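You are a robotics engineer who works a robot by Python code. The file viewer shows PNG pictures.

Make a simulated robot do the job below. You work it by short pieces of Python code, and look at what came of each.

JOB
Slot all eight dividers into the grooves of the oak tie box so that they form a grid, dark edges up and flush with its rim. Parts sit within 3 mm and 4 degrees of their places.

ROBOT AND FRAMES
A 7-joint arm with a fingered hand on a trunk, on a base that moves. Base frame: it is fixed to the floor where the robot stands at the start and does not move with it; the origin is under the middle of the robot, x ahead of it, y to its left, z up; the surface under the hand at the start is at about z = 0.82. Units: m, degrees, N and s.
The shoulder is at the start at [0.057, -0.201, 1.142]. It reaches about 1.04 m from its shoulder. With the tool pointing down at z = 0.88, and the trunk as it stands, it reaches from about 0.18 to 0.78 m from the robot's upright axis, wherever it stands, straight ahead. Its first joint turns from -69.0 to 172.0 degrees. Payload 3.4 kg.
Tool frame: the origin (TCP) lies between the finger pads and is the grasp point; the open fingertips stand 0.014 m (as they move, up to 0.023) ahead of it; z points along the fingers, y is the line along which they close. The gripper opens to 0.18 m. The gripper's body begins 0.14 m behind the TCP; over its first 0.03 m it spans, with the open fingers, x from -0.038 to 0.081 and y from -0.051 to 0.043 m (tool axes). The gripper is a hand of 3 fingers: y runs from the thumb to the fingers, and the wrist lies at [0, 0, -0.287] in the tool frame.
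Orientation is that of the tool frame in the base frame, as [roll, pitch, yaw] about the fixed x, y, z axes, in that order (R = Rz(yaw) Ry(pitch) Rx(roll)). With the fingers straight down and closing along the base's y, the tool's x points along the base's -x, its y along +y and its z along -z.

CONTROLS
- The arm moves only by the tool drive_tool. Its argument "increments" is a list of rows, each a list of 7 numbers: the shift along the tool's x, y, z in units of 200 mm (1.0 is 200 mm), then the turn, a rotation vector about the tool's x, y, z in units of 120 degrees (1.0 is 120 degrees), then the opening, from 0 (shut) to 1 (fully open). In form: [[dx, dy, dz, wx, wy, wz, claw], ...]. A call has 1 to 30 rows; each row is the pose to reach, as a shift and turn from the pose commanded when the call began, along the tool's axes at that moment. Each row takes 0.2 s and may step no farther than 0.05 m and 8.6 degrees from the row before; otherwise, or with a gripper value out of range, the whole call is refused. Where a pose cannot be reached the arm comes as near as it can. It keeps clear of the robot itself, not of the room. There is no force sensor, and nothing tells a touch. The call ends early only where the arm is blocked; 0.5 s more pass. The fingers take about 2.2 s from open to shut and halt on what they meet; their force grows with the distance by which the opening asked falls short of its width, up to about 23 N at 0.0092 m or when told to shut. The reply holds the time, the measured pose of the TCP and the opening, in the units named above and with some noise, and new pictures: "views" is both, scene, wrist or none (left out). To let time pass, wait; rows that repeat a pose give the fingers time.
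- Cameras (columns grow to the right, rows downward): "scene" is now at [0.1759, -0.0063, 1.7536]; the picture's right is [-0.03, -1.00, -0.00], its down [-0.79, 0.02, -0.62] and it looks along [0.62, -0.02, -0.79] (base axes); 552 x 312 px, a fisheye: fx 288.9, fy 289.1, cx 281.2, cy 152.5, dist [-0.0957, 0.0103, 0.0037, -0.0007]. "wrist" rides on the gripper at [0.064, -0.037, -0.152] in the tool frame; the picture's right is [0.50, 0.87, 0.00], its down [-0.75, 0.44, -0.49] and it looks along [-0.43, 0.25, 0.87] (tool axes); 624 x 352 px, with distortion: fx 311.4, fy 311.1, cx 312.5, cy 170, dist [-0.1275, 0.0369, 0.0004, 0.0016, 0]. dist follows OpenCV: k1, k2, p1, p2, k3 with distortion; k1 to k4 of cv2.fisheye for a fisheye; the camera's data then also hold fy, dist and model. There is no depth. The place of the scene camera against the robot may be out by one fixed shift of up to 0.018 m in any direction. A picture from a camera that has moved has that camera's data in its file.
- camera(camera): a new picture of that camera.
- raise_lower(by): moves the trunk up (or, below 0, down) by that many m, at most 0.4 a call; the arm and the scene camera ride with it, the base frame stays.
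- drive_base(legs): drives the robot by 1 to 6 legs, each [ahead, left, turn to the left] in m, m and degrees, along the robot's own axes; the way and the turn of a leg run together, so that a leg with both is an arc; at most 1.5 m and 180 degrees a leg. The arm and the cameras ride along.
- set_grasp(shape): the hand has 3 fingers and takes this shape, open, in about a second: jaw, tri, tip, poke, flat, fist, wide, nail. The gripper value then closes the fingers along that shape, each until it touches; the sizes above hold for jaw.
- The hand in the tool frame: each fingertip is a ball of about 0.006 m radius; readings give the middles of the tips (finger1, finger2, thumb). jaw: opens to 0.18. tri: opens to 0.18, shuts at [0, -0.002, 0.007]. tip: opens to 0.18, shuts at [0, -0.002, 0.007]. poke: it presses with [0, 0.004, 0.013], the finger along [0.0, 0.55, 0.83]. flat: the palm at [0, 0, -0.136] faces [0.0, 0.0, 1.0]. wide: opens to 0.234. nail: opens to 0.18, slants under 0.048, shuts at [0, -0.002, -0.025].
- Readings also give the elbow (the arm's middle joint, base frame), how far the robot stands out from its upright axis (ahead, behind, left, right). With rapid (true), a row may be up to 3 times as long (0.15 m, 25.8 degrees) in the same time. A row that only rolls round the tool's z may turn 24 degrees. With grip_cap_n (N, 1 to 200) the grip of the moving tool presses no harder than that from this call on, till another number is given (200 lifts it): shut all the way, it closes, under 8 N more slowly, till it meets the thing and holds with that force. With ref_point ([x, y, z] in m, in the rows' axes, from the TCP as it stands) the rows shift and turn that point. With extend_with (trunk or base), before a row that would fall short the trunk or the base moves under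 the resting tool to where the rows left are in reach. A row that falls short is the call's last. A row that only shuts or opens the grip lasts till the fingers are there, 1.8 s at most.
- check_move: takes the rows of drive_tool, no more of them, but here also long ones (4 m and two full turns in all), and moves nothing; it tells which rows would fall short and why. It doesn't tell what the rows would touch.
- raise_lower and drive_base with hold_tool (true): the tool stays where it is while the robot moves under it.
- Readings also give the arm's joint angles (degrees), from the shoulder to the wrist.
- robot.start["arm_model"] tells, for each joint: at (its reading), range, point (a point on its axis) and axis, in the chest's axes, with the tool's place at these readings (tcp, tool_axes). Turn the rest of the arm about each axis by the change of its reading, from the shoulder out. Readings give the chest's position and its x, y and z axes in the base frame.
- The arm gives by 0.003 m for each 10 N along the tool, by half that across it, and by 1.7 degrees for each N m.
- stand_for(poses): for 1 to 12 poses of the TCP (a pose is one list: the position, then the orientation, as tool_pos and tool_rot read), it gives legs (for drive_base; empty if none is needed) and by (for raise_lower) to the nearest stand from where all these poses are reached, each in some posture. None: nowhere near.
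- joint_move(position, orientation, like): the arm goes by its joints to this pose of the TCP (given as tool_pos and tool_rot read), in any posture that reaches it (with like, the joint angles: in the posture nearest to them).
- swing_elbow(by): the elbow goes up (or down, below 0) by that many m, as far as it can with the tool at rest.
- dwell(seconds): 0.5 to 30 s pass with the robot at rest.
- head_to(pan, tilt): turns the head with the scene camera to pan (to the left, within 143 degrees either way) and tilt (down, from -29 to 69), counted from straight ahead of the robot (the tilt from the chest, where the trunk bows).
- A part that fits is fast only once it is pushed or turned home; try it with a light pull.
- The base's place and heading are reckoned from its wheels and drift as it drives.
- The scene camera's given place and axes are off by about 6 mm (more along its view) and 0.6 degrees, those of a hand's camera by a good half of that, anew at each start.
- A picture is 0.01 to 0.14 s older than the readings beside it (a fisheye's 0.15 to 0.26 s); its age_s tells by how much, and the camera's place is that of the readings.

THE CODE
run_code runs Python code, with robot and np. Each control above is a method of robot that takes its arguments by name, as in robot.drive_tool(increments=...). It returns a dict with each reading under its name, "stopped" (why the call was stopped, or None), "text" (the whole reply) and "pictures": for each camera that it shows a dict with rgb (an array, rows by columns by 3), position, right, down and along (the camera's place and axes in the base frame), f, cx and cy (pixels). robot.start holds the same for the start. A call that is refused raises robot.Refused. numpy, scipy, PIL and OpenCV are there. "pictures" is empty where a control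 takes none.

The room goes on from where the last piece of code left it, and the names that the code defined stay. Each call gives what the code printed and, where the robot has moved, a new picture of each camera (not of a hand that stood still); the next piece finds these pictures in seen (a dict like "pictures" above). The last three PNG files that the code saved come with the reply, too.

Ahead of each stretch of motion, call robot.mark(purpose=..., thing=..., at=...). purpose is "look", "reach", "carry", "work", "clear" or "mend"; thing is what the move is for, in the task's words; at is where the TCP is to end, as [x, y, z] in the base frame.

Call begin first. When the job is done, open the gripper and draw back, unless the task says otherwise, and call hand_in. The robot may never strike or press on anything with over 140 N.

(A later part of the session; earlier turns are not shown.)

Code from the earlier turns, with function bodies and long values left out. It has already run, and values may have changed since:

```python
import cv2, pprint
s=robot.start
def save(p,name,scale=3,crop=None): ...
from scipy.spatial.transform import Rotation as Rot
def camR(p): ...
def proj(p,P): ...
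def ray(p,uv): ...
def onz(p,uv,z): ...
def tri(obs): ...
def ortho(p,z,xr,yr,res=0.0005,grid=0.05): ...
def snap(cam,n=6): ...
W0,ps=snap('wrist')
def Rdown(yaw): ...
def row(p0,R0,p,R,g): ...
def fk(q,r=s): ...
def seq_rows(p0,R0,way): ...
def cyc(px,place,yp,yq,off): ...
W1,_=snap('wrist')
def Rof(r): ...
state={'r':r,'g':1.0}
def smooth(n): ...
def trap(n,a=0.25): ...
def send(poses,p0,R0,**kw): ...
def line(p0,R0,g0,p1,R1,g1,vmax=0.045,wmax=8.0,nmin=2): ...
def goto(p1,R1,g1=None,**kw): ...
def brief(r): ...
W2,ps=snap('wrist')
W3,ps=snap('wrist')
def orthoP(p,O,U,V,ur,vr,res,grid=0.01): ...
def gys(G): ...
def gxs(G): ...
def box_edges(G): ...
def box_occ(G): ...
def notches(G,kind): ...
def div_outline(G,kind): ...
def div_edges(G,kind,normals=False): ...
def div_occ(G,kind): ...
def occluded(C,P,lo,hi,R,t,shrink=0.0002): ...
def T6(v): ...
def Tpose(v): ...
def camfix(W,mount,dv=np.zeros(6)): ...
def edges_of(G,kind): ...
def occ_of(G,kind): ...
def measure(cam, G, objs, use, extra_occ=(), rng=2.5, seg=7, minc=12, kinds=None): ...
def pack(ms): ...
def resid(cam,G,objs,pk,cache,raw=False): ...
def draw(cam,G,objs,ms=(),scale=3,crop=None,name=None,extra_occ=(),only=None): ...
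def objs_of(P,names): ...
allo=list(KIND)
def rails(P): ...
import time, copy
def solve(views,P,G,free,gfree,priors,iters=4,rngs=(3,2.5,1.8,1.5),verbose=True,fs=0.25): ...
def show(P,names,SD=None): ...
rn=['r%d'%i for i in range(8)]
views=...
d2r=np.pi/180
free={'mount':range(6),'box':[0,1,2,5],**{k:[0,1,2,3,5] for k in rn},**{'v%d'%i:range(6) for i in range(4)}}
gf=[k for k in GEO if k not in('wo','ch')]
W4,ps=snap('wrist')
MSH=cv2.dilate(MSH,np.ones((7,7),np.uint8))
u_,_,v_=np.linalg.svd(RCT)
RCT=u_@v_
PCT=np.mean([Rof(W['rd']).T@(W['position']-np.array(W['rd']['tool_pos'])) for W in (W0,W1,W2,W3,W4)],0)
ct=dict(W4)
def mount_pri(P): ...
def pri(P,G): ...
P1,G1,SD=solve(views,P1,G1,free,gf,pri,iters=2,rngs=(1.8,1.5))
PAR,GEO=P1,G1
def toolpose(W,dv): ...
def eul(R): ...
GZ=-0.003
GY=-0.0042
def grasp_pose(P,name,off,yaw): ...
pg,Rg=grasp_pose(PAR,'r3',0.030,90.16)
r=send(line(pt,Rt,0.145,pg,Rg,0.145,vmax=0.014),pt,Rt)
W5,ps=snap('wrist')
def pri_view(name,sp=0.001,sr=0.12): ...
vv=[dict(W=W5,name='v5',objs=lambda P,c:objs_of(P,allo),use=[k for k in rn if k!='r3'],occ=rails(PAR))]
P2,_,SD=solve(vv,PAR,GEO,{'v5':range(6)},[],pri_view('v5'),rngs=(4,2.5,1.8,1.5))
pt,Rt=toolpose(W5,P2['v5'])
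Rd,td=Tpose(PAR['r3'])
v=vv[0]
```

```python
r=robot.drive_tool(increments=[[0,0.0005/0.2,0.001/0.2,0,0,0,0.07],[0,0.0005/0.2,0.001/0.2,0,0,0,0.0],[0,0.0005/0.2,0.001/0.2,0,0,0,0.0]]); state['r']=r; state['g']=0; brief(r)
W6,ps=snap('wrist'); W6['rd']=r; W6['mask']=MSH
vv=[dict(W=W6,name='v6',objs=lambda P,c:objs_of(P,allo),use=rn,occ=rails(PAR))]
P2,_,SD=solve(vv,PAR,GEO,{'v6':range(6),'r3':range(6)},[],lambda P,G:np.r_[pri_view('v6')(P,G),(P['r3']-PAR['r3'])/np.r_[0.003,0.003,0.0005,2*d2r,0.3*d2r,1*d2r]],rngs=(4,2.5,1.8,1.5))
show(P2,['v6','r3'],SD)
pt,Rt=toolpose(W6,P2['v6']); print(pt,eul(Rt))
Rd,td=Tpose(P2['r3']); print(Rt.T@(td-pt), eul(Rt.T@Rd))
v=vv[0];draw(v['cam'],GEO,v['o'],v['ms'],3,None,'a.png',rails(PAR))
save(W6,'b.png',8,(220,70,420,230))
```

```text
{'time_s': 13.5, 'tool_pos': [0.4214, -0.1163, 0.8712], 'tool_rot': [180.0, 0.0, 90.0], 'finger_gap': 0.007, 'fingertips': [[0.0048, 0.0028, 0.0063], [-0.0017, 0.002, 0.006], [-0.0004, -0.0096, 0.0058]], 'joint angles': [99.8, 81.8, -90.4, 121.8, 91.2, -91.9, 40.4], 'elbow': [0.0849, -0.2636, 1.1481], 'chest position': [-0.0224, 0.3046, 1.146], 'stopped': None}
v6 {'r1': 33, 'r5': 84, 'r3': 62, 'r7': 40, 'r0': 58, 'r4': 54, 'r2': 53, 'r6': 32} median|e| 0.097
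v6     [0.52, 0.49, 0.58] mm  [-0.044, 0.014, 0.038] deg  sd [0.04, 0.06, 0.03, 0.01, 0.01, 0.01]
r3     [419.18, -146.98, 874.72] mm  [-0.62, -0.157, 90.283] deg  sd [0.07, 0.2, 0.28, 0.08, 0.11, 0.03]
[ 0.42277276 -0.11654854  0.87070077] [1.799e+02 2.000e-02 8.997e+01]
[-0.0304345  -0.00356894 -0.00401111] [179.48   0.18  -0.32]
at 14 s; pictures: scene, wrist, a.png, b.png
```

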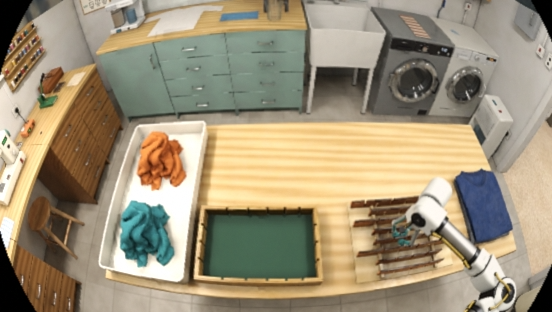

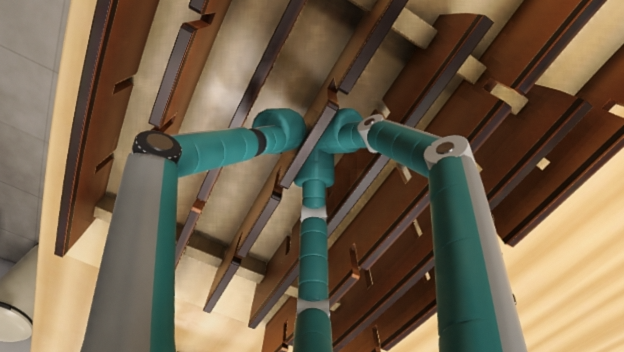

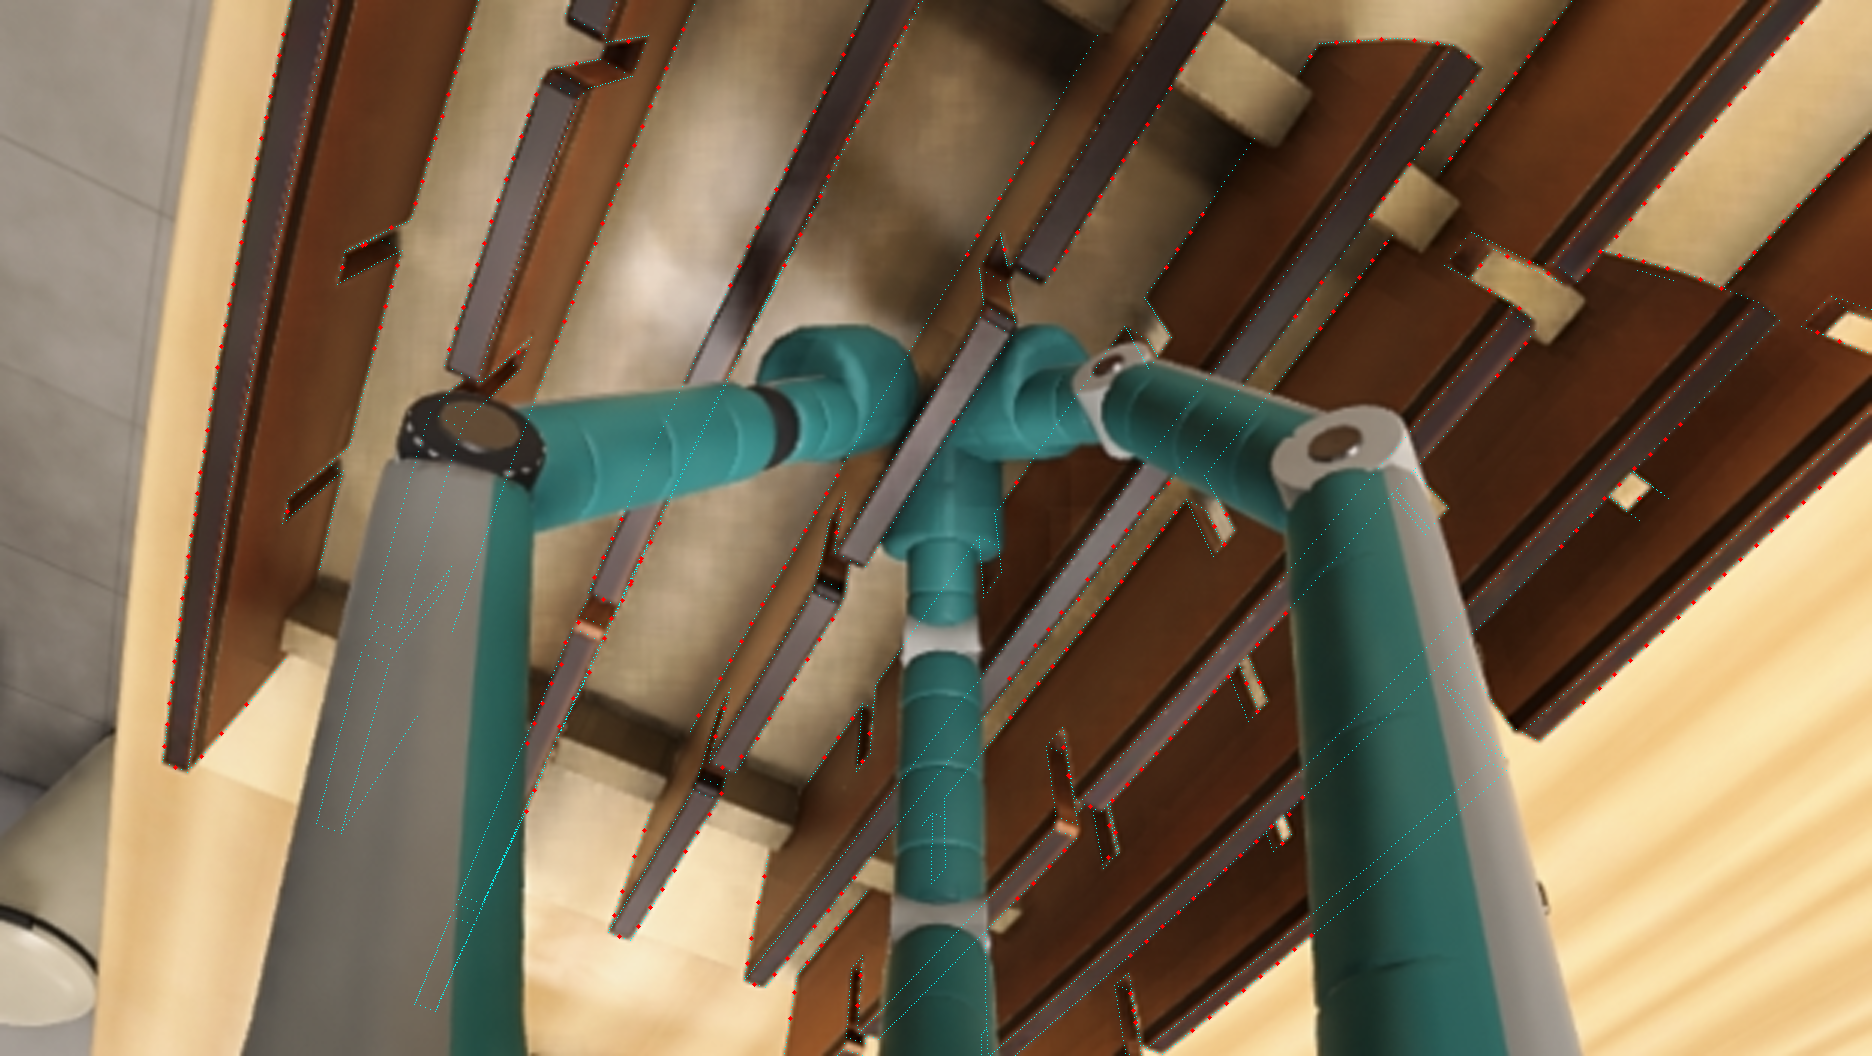

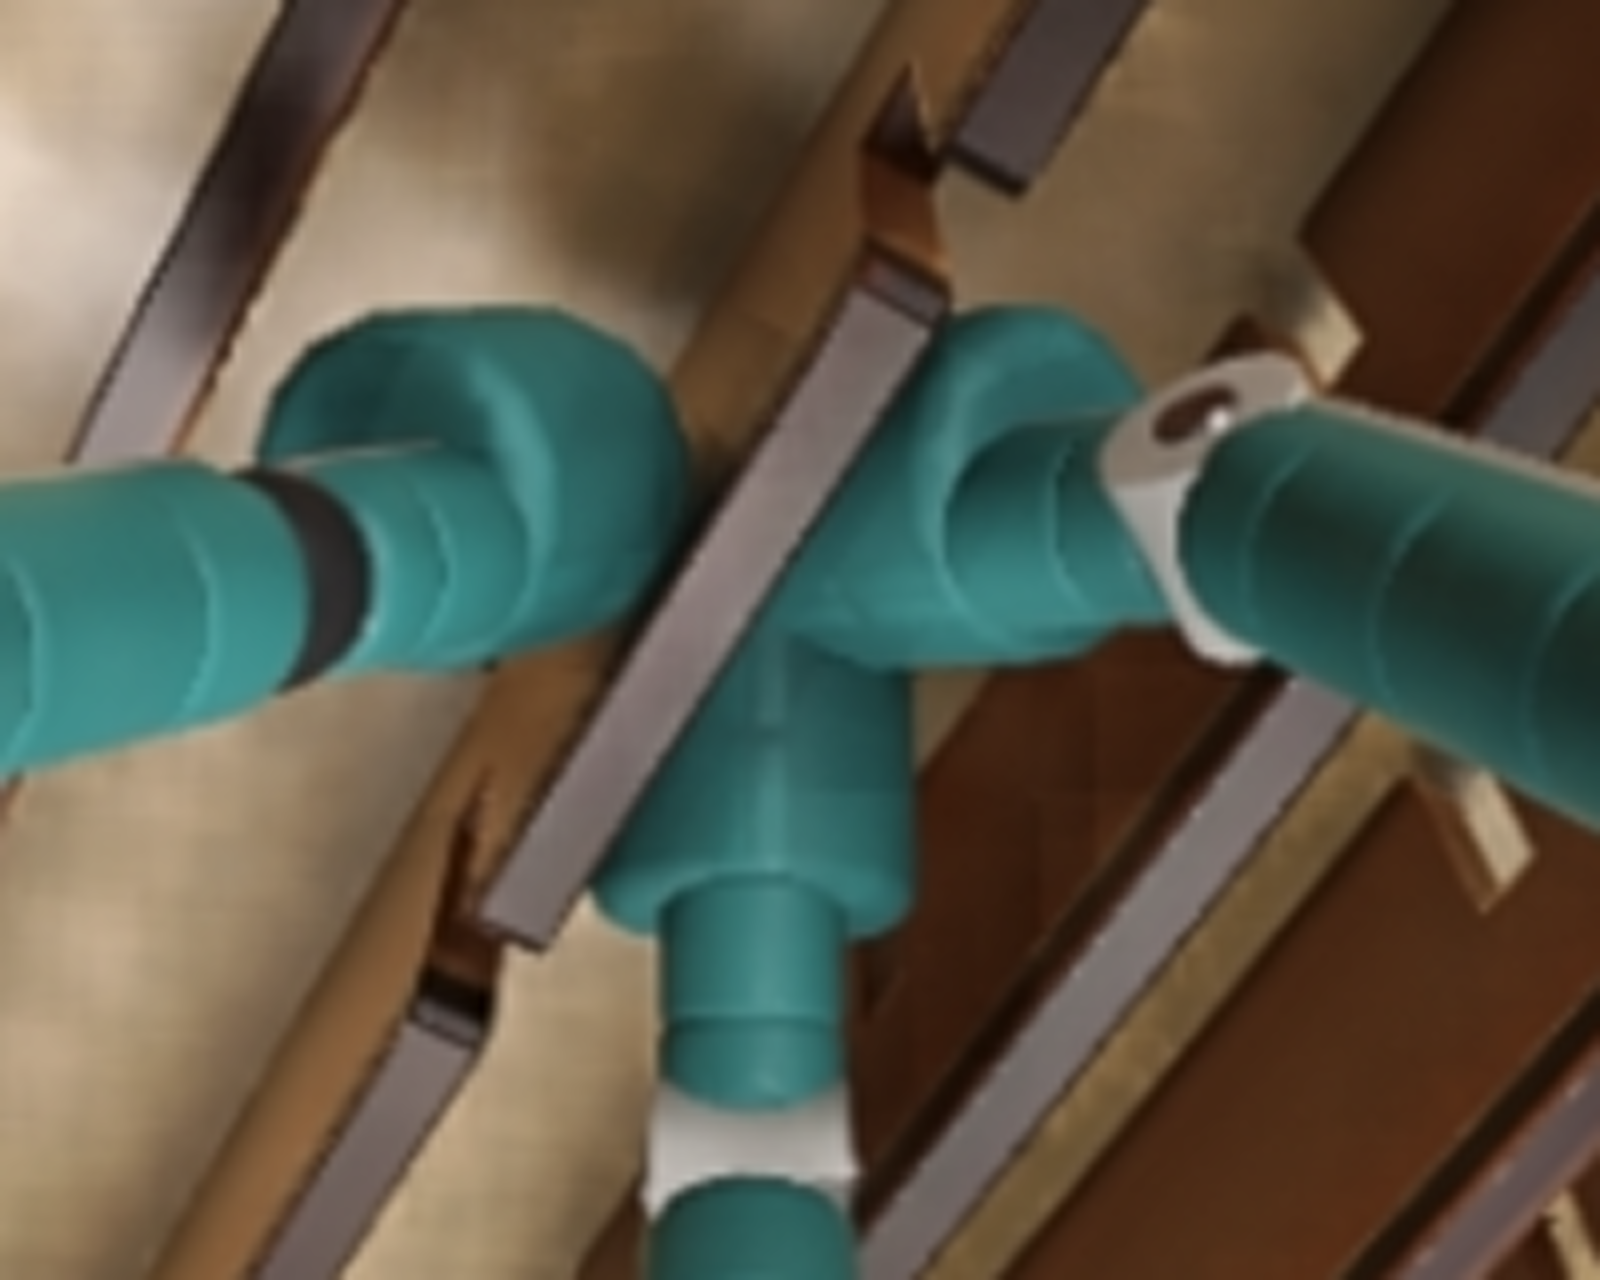

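```python
MCL=np.zeros((352,624),np.uint8)
for poly in ([(80,352),(100,265),(128,152),(133,135),(150,128),(172,133),(250,125),(255,112),(275,106),(298,110),(307,125),(306,138),(292,150),(262,157),(179,179),(176,352)],
             [(296,180),(320,140),(335,110),(352,106),(364,116),(380,112),(386,122),(440,138),(462,133),(474,148),(495,225),(528,352),(433,352),(427,178),(375,154),(335,155),(335,185),(328,205),(332,352),(295,352),(300,205)]):
    cv2.fillPoly(MCL,[np.array(poly,np.int32)],1)
MCL=cv2.dilate(MCL,np.ones((5,5),np.uint8))
W6['mask']=MCL
robot.mark(purpose="carry",thing="first short divider (notches up)",at=[0.399,0.406,0.875])
r=send(line(pt,Rt,0,pt+[0,0,0.075],Rt,0,vmax=0.016),pt,Rt); brief(r)
W7,ps=snap('wrist'); W7['rd']=r; W7['mask']=MCL
save(W7,'a.png',3)
```

```text
{'time_s': 15.4, 'tool_pos': [0.4222, -0.1163, 0.9469], 'tool_rot': [180.0, 0.0, 90.0], 'finger_gap': 0.0077, 'fingertips': [[0.0044, 0.0034, 0.0048], [-0.0025, 0.0039, 0.0051], [0.0003, -0.0098, 0.0061]], 'joint angles': [104.9, 80.4, -83.7, 120.0, 98.0, -101.6, 40.8], 'elbow': [0.093, -0.2621, 1.1609], 'chest position': [-0.0223, 0.3046, 1.146], 'stopped': None}
at 15 s; pictures: scene, wrist, a.png
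```

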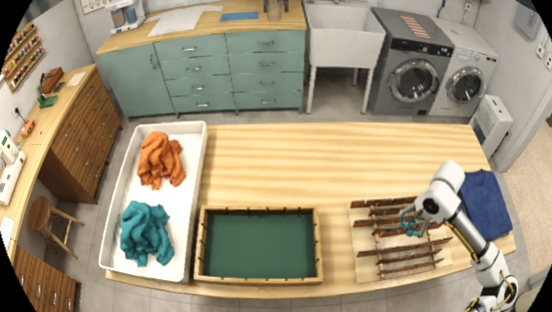

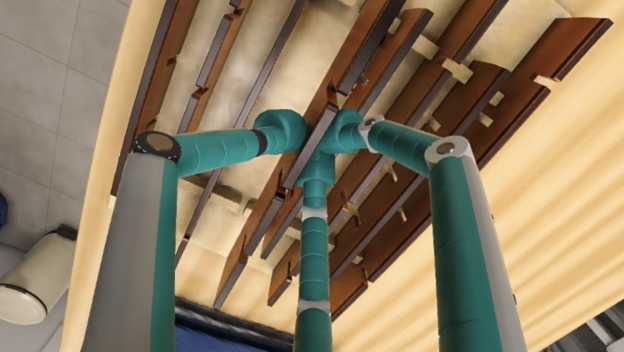

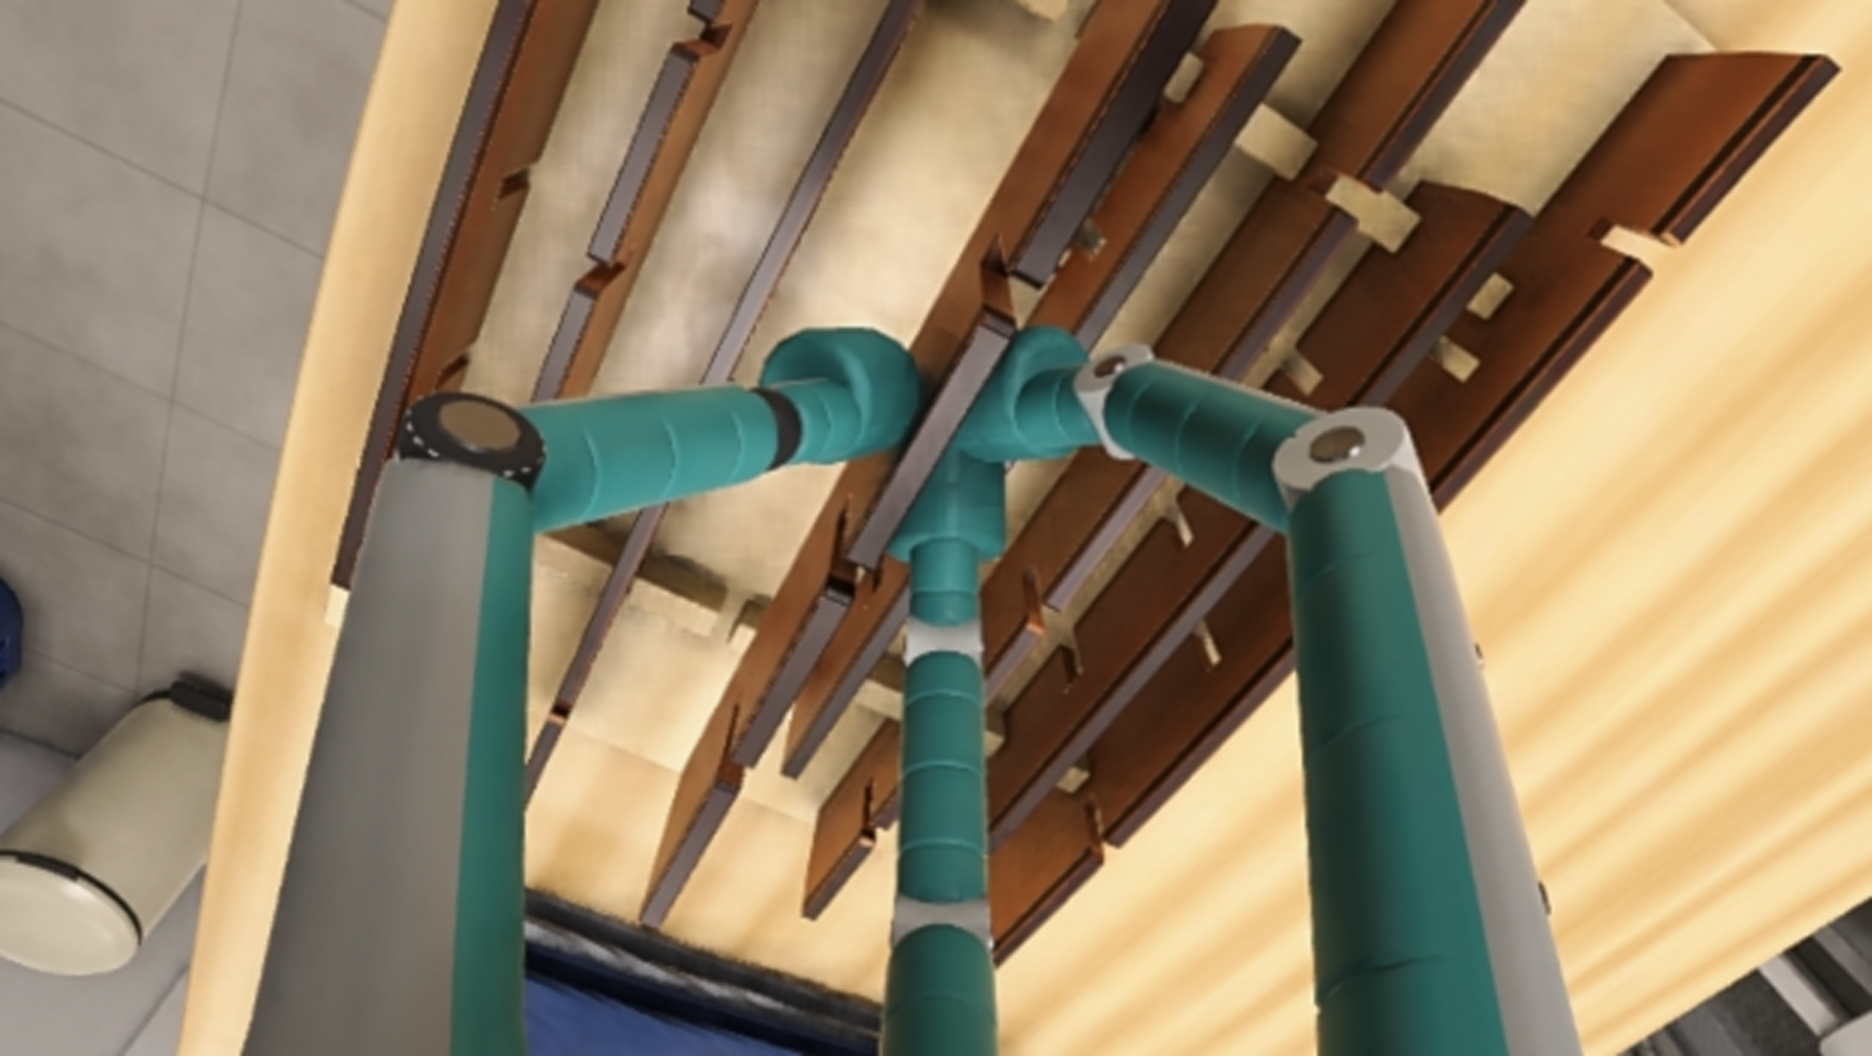

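```python
FL=np.diag([1.,-1,-1])
def tool_of_cam(cam,P):
    Rc=np.array([cam['right'],cam['down'],cam['along']]).T
    Rn=Rc@Rot.from_rotvec(P['mount'][3:]).as_matrix().T
    R=Rn@RCT
    return cam['position']-Rn@P['mount'][:3]-R@PCT,R
def hand_obj(P,cam,flip=False):
    p,R=tool_of_cam(cam,P);Rh,th=Tpose(P['hand'])
    F=FL@np.diag([-1.,-1,1]) if flip else FL
    return R@Rh@F, p+R@th
def edge_score(cam,G,kind,R,t):
    A,B,K,N1,N2=div_edges(G,kind,True);C=cam['position']
    if 'grad' not in cam:
        im=cv2.GaussianBlur(cam['rgb'].astype(np.float32),(0,0),1.2)
        cam['grad']=(cv2.Sobel(im,cv2.CV_32F,1,0)/8,cv2.Sobel(im,cv2.CV_32F,0,1)/8)
    a=A@R.T+t;b=B@R.T+t;v=C-(a+b)/2
    sil=((v*(N1@R.T)).sum(1)*(v*(N2@R.T)).sum(1))<0
    tot=0
    n=np.maximum(1,(np.linalg.norm(b-a,axis=1)/0.002).astype(int))*sil
    idx=np.repeat(np.arange(len(A)),n); s_=np.concatenate([(np.arange(k)+.5)/k for k in n if k])
    P=a[idx]+(b-a)[idx]*s_[:,None];uv=proj(cam,P);tg=proj(cam,P+(b-a)[idx]*0.01)-uv;tg/=np.linalg.norm(tg,axis=1,keepdims=True)+1e-12
    ok=(uv[:,0]>2)&(uv[:,0]<621)&(uv[:,1]>2)&(uv[:,1]<349)&(((P-C)@camR(cam)[2])>0.05)
    i=uv[ok].round().astype(int);tg=tg[ok]
    g=cam['grad'][0][i[:,1],i[:,0]]*(-tg[:,1:2])+cam['grad'][1][i[:,1],i[:,0]]*tg[:,0:1]
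    return (np.sqrt(np.sqrt((g**2).mean(1)))*(cam['mask'][i[:,1],i[:,0]]==0)).sum()
def coarse_hand(W,P,G,kind,flip=False,pr=6,yr=2.5,rr=3):
    cam=camfix(W,P['mount']);h0=P['hand'].copy();Rh0,t0=Tpose(h0);piv=np.array([0,-0.003,0.006]);best=(-1,None)
    for pit in np.arange(-pr,pr+.01,1.0):
        for yw in np.arange(-yr,yr+.01,0.25):
            for ro in np.arange(-rr,rr+.01,1.0):
                dR=Rot.from_euler('xyz',[ro,pit,yw],degrees=True).as_matrix()
                h=np.r_[piv+dR@(t0-piv),Rot.from_matrix(dR@Rh0).as_euler('xyz')]
                sc=edge_score(cam,G,kind,*hand_obj({**P,'hand':h},cam,flip))
                if sc>best[0]: best=(sc,h,(ro,pit,yw))
    return best
def pinch_of(h):  # divider-frame (tool-like axes) coordinates of the pinch point
    Rh,th=Tpose(h); return Rh.T@(np.array([0,-0.003,0.006])-th)
PAR['hand']=np.r_[-0.0304,-0.0036,-0.0038,0,0,0]
t0=time.time();b=coarse_hand(W7,PAR,GEO,'U');print(b,time.time()-t0)
pin0=pinch_of(PAR['hand']);PAR['hand']=b[1]
inrack=[k for k in rn if k!='r3']
def mkobjs(names,kind,flip=False):
    return lambda P,c:{**objs_of(P,names),'hand':(kind,*hand_obj(P,c,flip))}
vv=[dict(W=W7,name='v7',objs=mkobjs(inrack,'U'),use=inrack+['hand'],occ=rails(PAR))]
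P2,_,SD=solve(vv,PAR,GEO,{'v7':range(6),'hand':range(6)},[],lambda P,G:np.r_[pri_view('v7')(P,G),(pinch_of(P['hand'])-pin0)/0.001],rngs=(3,2.5,1.8,1.5))
show(P2,['v7','hand'],SD);print(pinch_of(P2['hand']),pin0)
v=vv[0];draw(v['cam'],GEO,v['o'],[m for m in v['ms'] if m['nm']=='hand'],5,(180,0,440,330),'a.png',rails(PAR),only=['hand'])
```

```text
(np.float64(1135.2442043922201), array([-3.07204259e-02, -2.25928885e-03, -2.73308541e-03,  6.93889390e-18,
        3.49065850e-02, -4.36332313e-02]), (np.float64(0.0), np.float64(2.0), np.float64(-2.5))) 3.9484446048736572
v7 {'r1': 33, 'r5': 59, 'r7': 67, 'r0': 43, 'r4': 38, 'hand': 71, 'r2': 56, 'r6': 46} median|e| 0.083
v7     [-0.19, -0.19, 0.62] mm  [-0.043, -0.002, -0.033] deg  sd [0.08, 0.11, 0.05, 0.02, 0.02, 0.01]
hand   [-30.55, -1.56, -3.24] mm  [1.125, 2.545, -2.258] deg  sd [0.21, 0.1, 0.36, 0.06, 0.12, 0.03]
[ 3.01428991e-02 -2.60920694e-05  1.05939753e-02] [0.0304 0.0006 0.0098]
at 15 s; pictures: a.png
```

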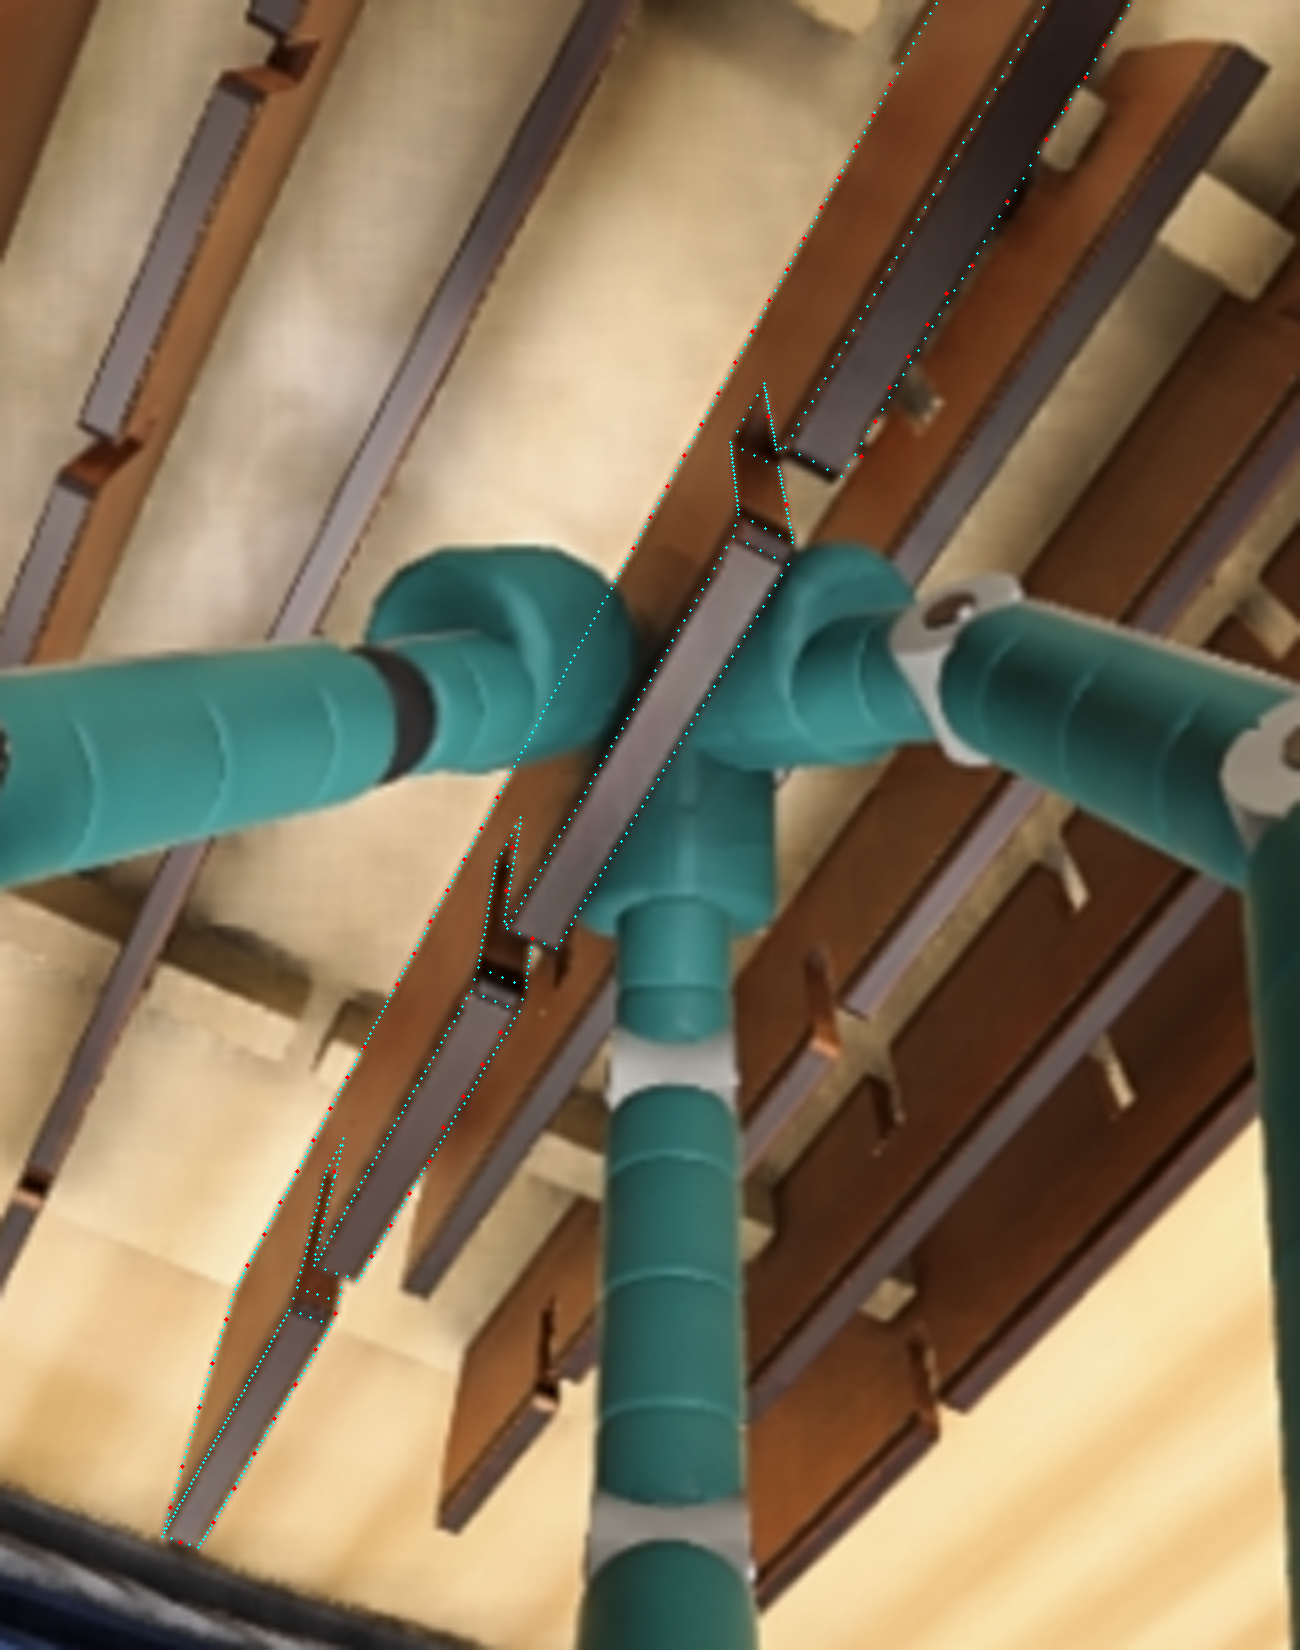

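```python
PAR['hand']=P2['hand']; pin0=pinch_of(PAR['hand'])
pt,Rt=toolpose(W7,P2['v7'])
def slot_pose(P,G,slot,h=0.0,tilt=0.0,rev=False):
    """divider pose (R,t) in slot ('S',i) or ('L',i); h: top edge above rim; tilt deg about divider y"""
    Rb,tb=Tpose(P['box'])
    if slot[0]=='S': t=np.array([0,gys(G)[slot[1]],h]);R=Rot.from_euler('z',180,degrees=True).as_matrix()
    else: t=np.array([gxs(G)[slot[1]],0,h]);R=Rot.from_euler('z',90,degrees=True).as_matrix()
    return Rb@R@Rot.from_euler('y',tilt,degrees=True).as_matrix(),Rb@t+tb
def tool_for(P,Rd,td,flip=False):
    Rh,th=Tpose(P['hand']);F=FL@np.diag([-1.,-1,1]) if flip else FL
    R=Rd@(Rh@F).T; return td-R@th,R
def arc(p0,R0,g0,p1,R1,g1,up=0.02,vmax=0.045,wmax=7.5,rv=None,bow=(0,0,0),a=0.25):
    if rv is None: rv=Rot.from_matrix(R0.T@R1).as_rotvec()
    n=int(np.ceil(max(np.linalg.norm(p1-p0)/vmax,np.degrees(np.linalg.norm(rv))/wmax)/(1-a)))
    return [(p0+(p1-p0)*u+(np.array([0,0,up])+bow)*np.sin(np.pi*u)**0.7*(u<1-1e-9),R0@Rot.from_rotvec(rv*u).as_matrix(),g0+(g1-g0)*u) for u in np.clip(trap(n,a),0,1)]
p1,R1=tool_for(PAR,*slot_pose(PAR,GEO,('S',3),GEO['H']+0.015)); print(p1,eul(R1))
path=arc(pt,Rt,0,p1,R1,0)
print(len(path),robot.check_move(increments=[row(pt,Rt,*q) for q in path])['text'])
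r=send(path,pt,Rt); brief(r)
W8,ps=snap('wrist'); W8['rd']=r; W8['mask']=MCL
save(W8,'a.png',3)
```

```text
[0.39873178 0.4091825  0.93756234] [178.77   2.5  177.46]
16 every row is in reach
fingertips at the last pose, as now bent (base frame): [[0.394, 0.413, 0.933], [0.401, 0.412, 0.932], [0.398, 0.399, 0.932]]
{'time_s': 19.4, 'tool_pos': [0.3981, 0.4096, 0.9379], 'tool_rot': [178.5, 2.8, 177.4], 'finger_gap': 0.0077, 'fingertips': [[0.0044, 0.0034, 0.0048], [-0.0025, 0.0039, 0.0051], [0.0003, -0.0098, 0.0061]], 'joint angles': [107.3, 16.0, -86.4, 119.2, 98.5, -90.3, 16.4], 'elbow': [0.3737, 0.0392, 1.2111], 'chest position': [-0.0186, 0.31, 1.1438], 'stopped': None}
at 19 s; pictures: scene, wrist, a.png
```

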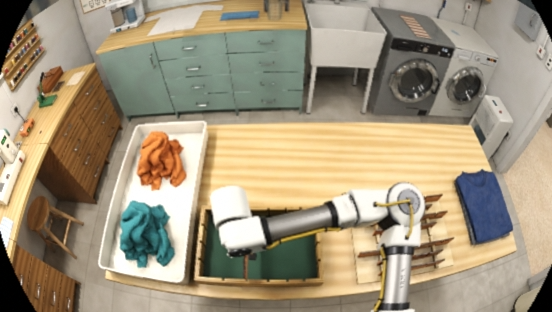

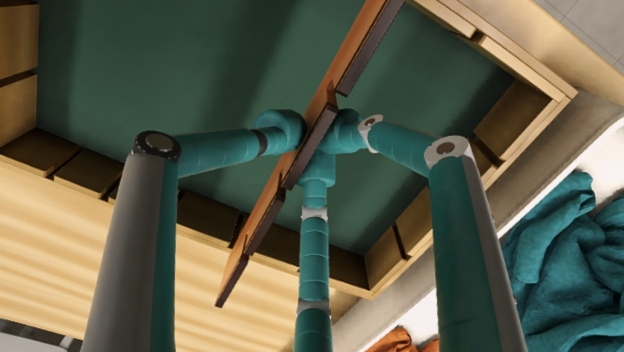

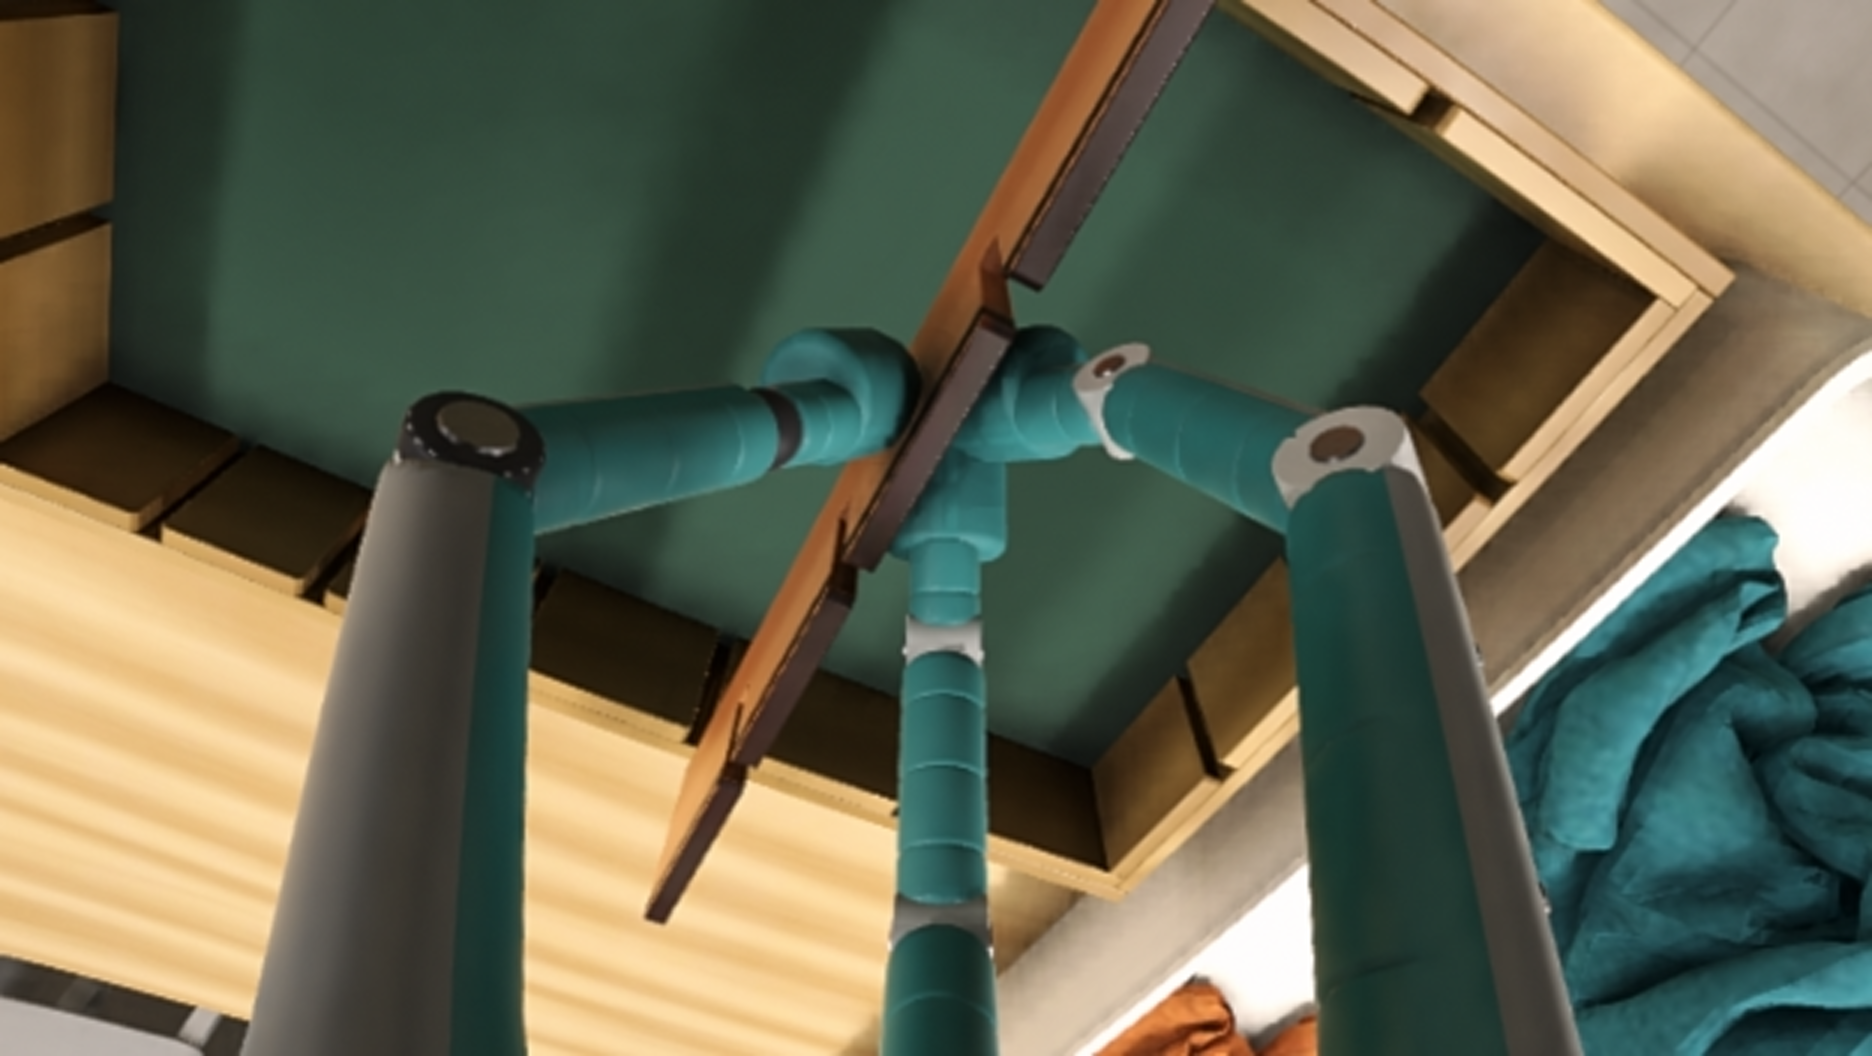

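```python
def report(P,G,v,slot,flip=False):
    kind,R,t=v['o']['hand'];Rs,ts=slot_pose(P,G,slot);L=notches(G,kind)[0]
    out={}
    for nm,q in (('seen end bottom',[-L/2*(-1 if flip else 1),0,-G['H']]),('other end bottom',[L/2*(-1 if flip else 1),0,-G['H']]),('seen end top',[-L/2*(-1 if flip else 1),0,0]),('other end top',[L/2*(-1 if flip else 1),0,0])):
        d=Rs.T@(R@q+t-ts);d[0]-=q[0];out[nm]=d
        print('  %-17s along %.2f  across %.2f  above rim %.2f'%(nm,*(d*1e3)))
    print('  rel. angles',eul(Rs.T@R))
    return out
vv=[dict(W=W8,name='v8',objs=mkobjs(['box'],'U'),use=['box','hand'])]
P2,_,SD=solve(vv,PAR,GEO,{'v8':range(6),'hand':range(6)},[],lambda P,G:np.r_[pri_view('v8',0.002,0.2)(P,G),(pinch_of(P['hand'])-pin0)/0.0005],rngs=(4,3,2.5,1.8,1.5),iters=5)
show(P2,['v8','hand'],SD);print(pinch_of(P2['hand']),pin0)
v=vv[0];report(P2,GEO,v,('S',3))
draw(v['cam'],GEO,v['o'],v['ms'],3,None,'a.png')
save(W8,'b.png',12,(0,110,130,220));save(W8,'c.png',12,(400,0,540,110))
```

```text
v8 {'box': 128, 'hand': 70} median|e| 0.102
v8     [-0.55, -0.2, -0.55] mm  [-0.024, -0.107, -0.058] deg  sd [0.2, 0.23, 0.11, 0.03, 0.04, 0.02]
hand   [-30.72, -1.34, -2.9] mm  [1.295, 3.087, -2.7] deg  sd [0.15, 0.07, 0.26, 0.07, 0.12, 0.03]
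[3.02407009e-02 2.85890776e-05 1.05454167e-02] [ 3.01428991e-02 -2.60920694e-05  1.05939753e-02]
  seen end bottom   along 1.50  across -1.60  above rim 15.06
  other end bottom  along 1.50  across 0.00  above rim 16.04
  seen end top      along 1.31  across -1.53  above rim 64.47
  other end top     along 1.31  across 0.07  above rim 65.45
  rel. angles [-0.08 -0.22  0.36]
at 19 s; pictures: a.png, b.png, c.png
```

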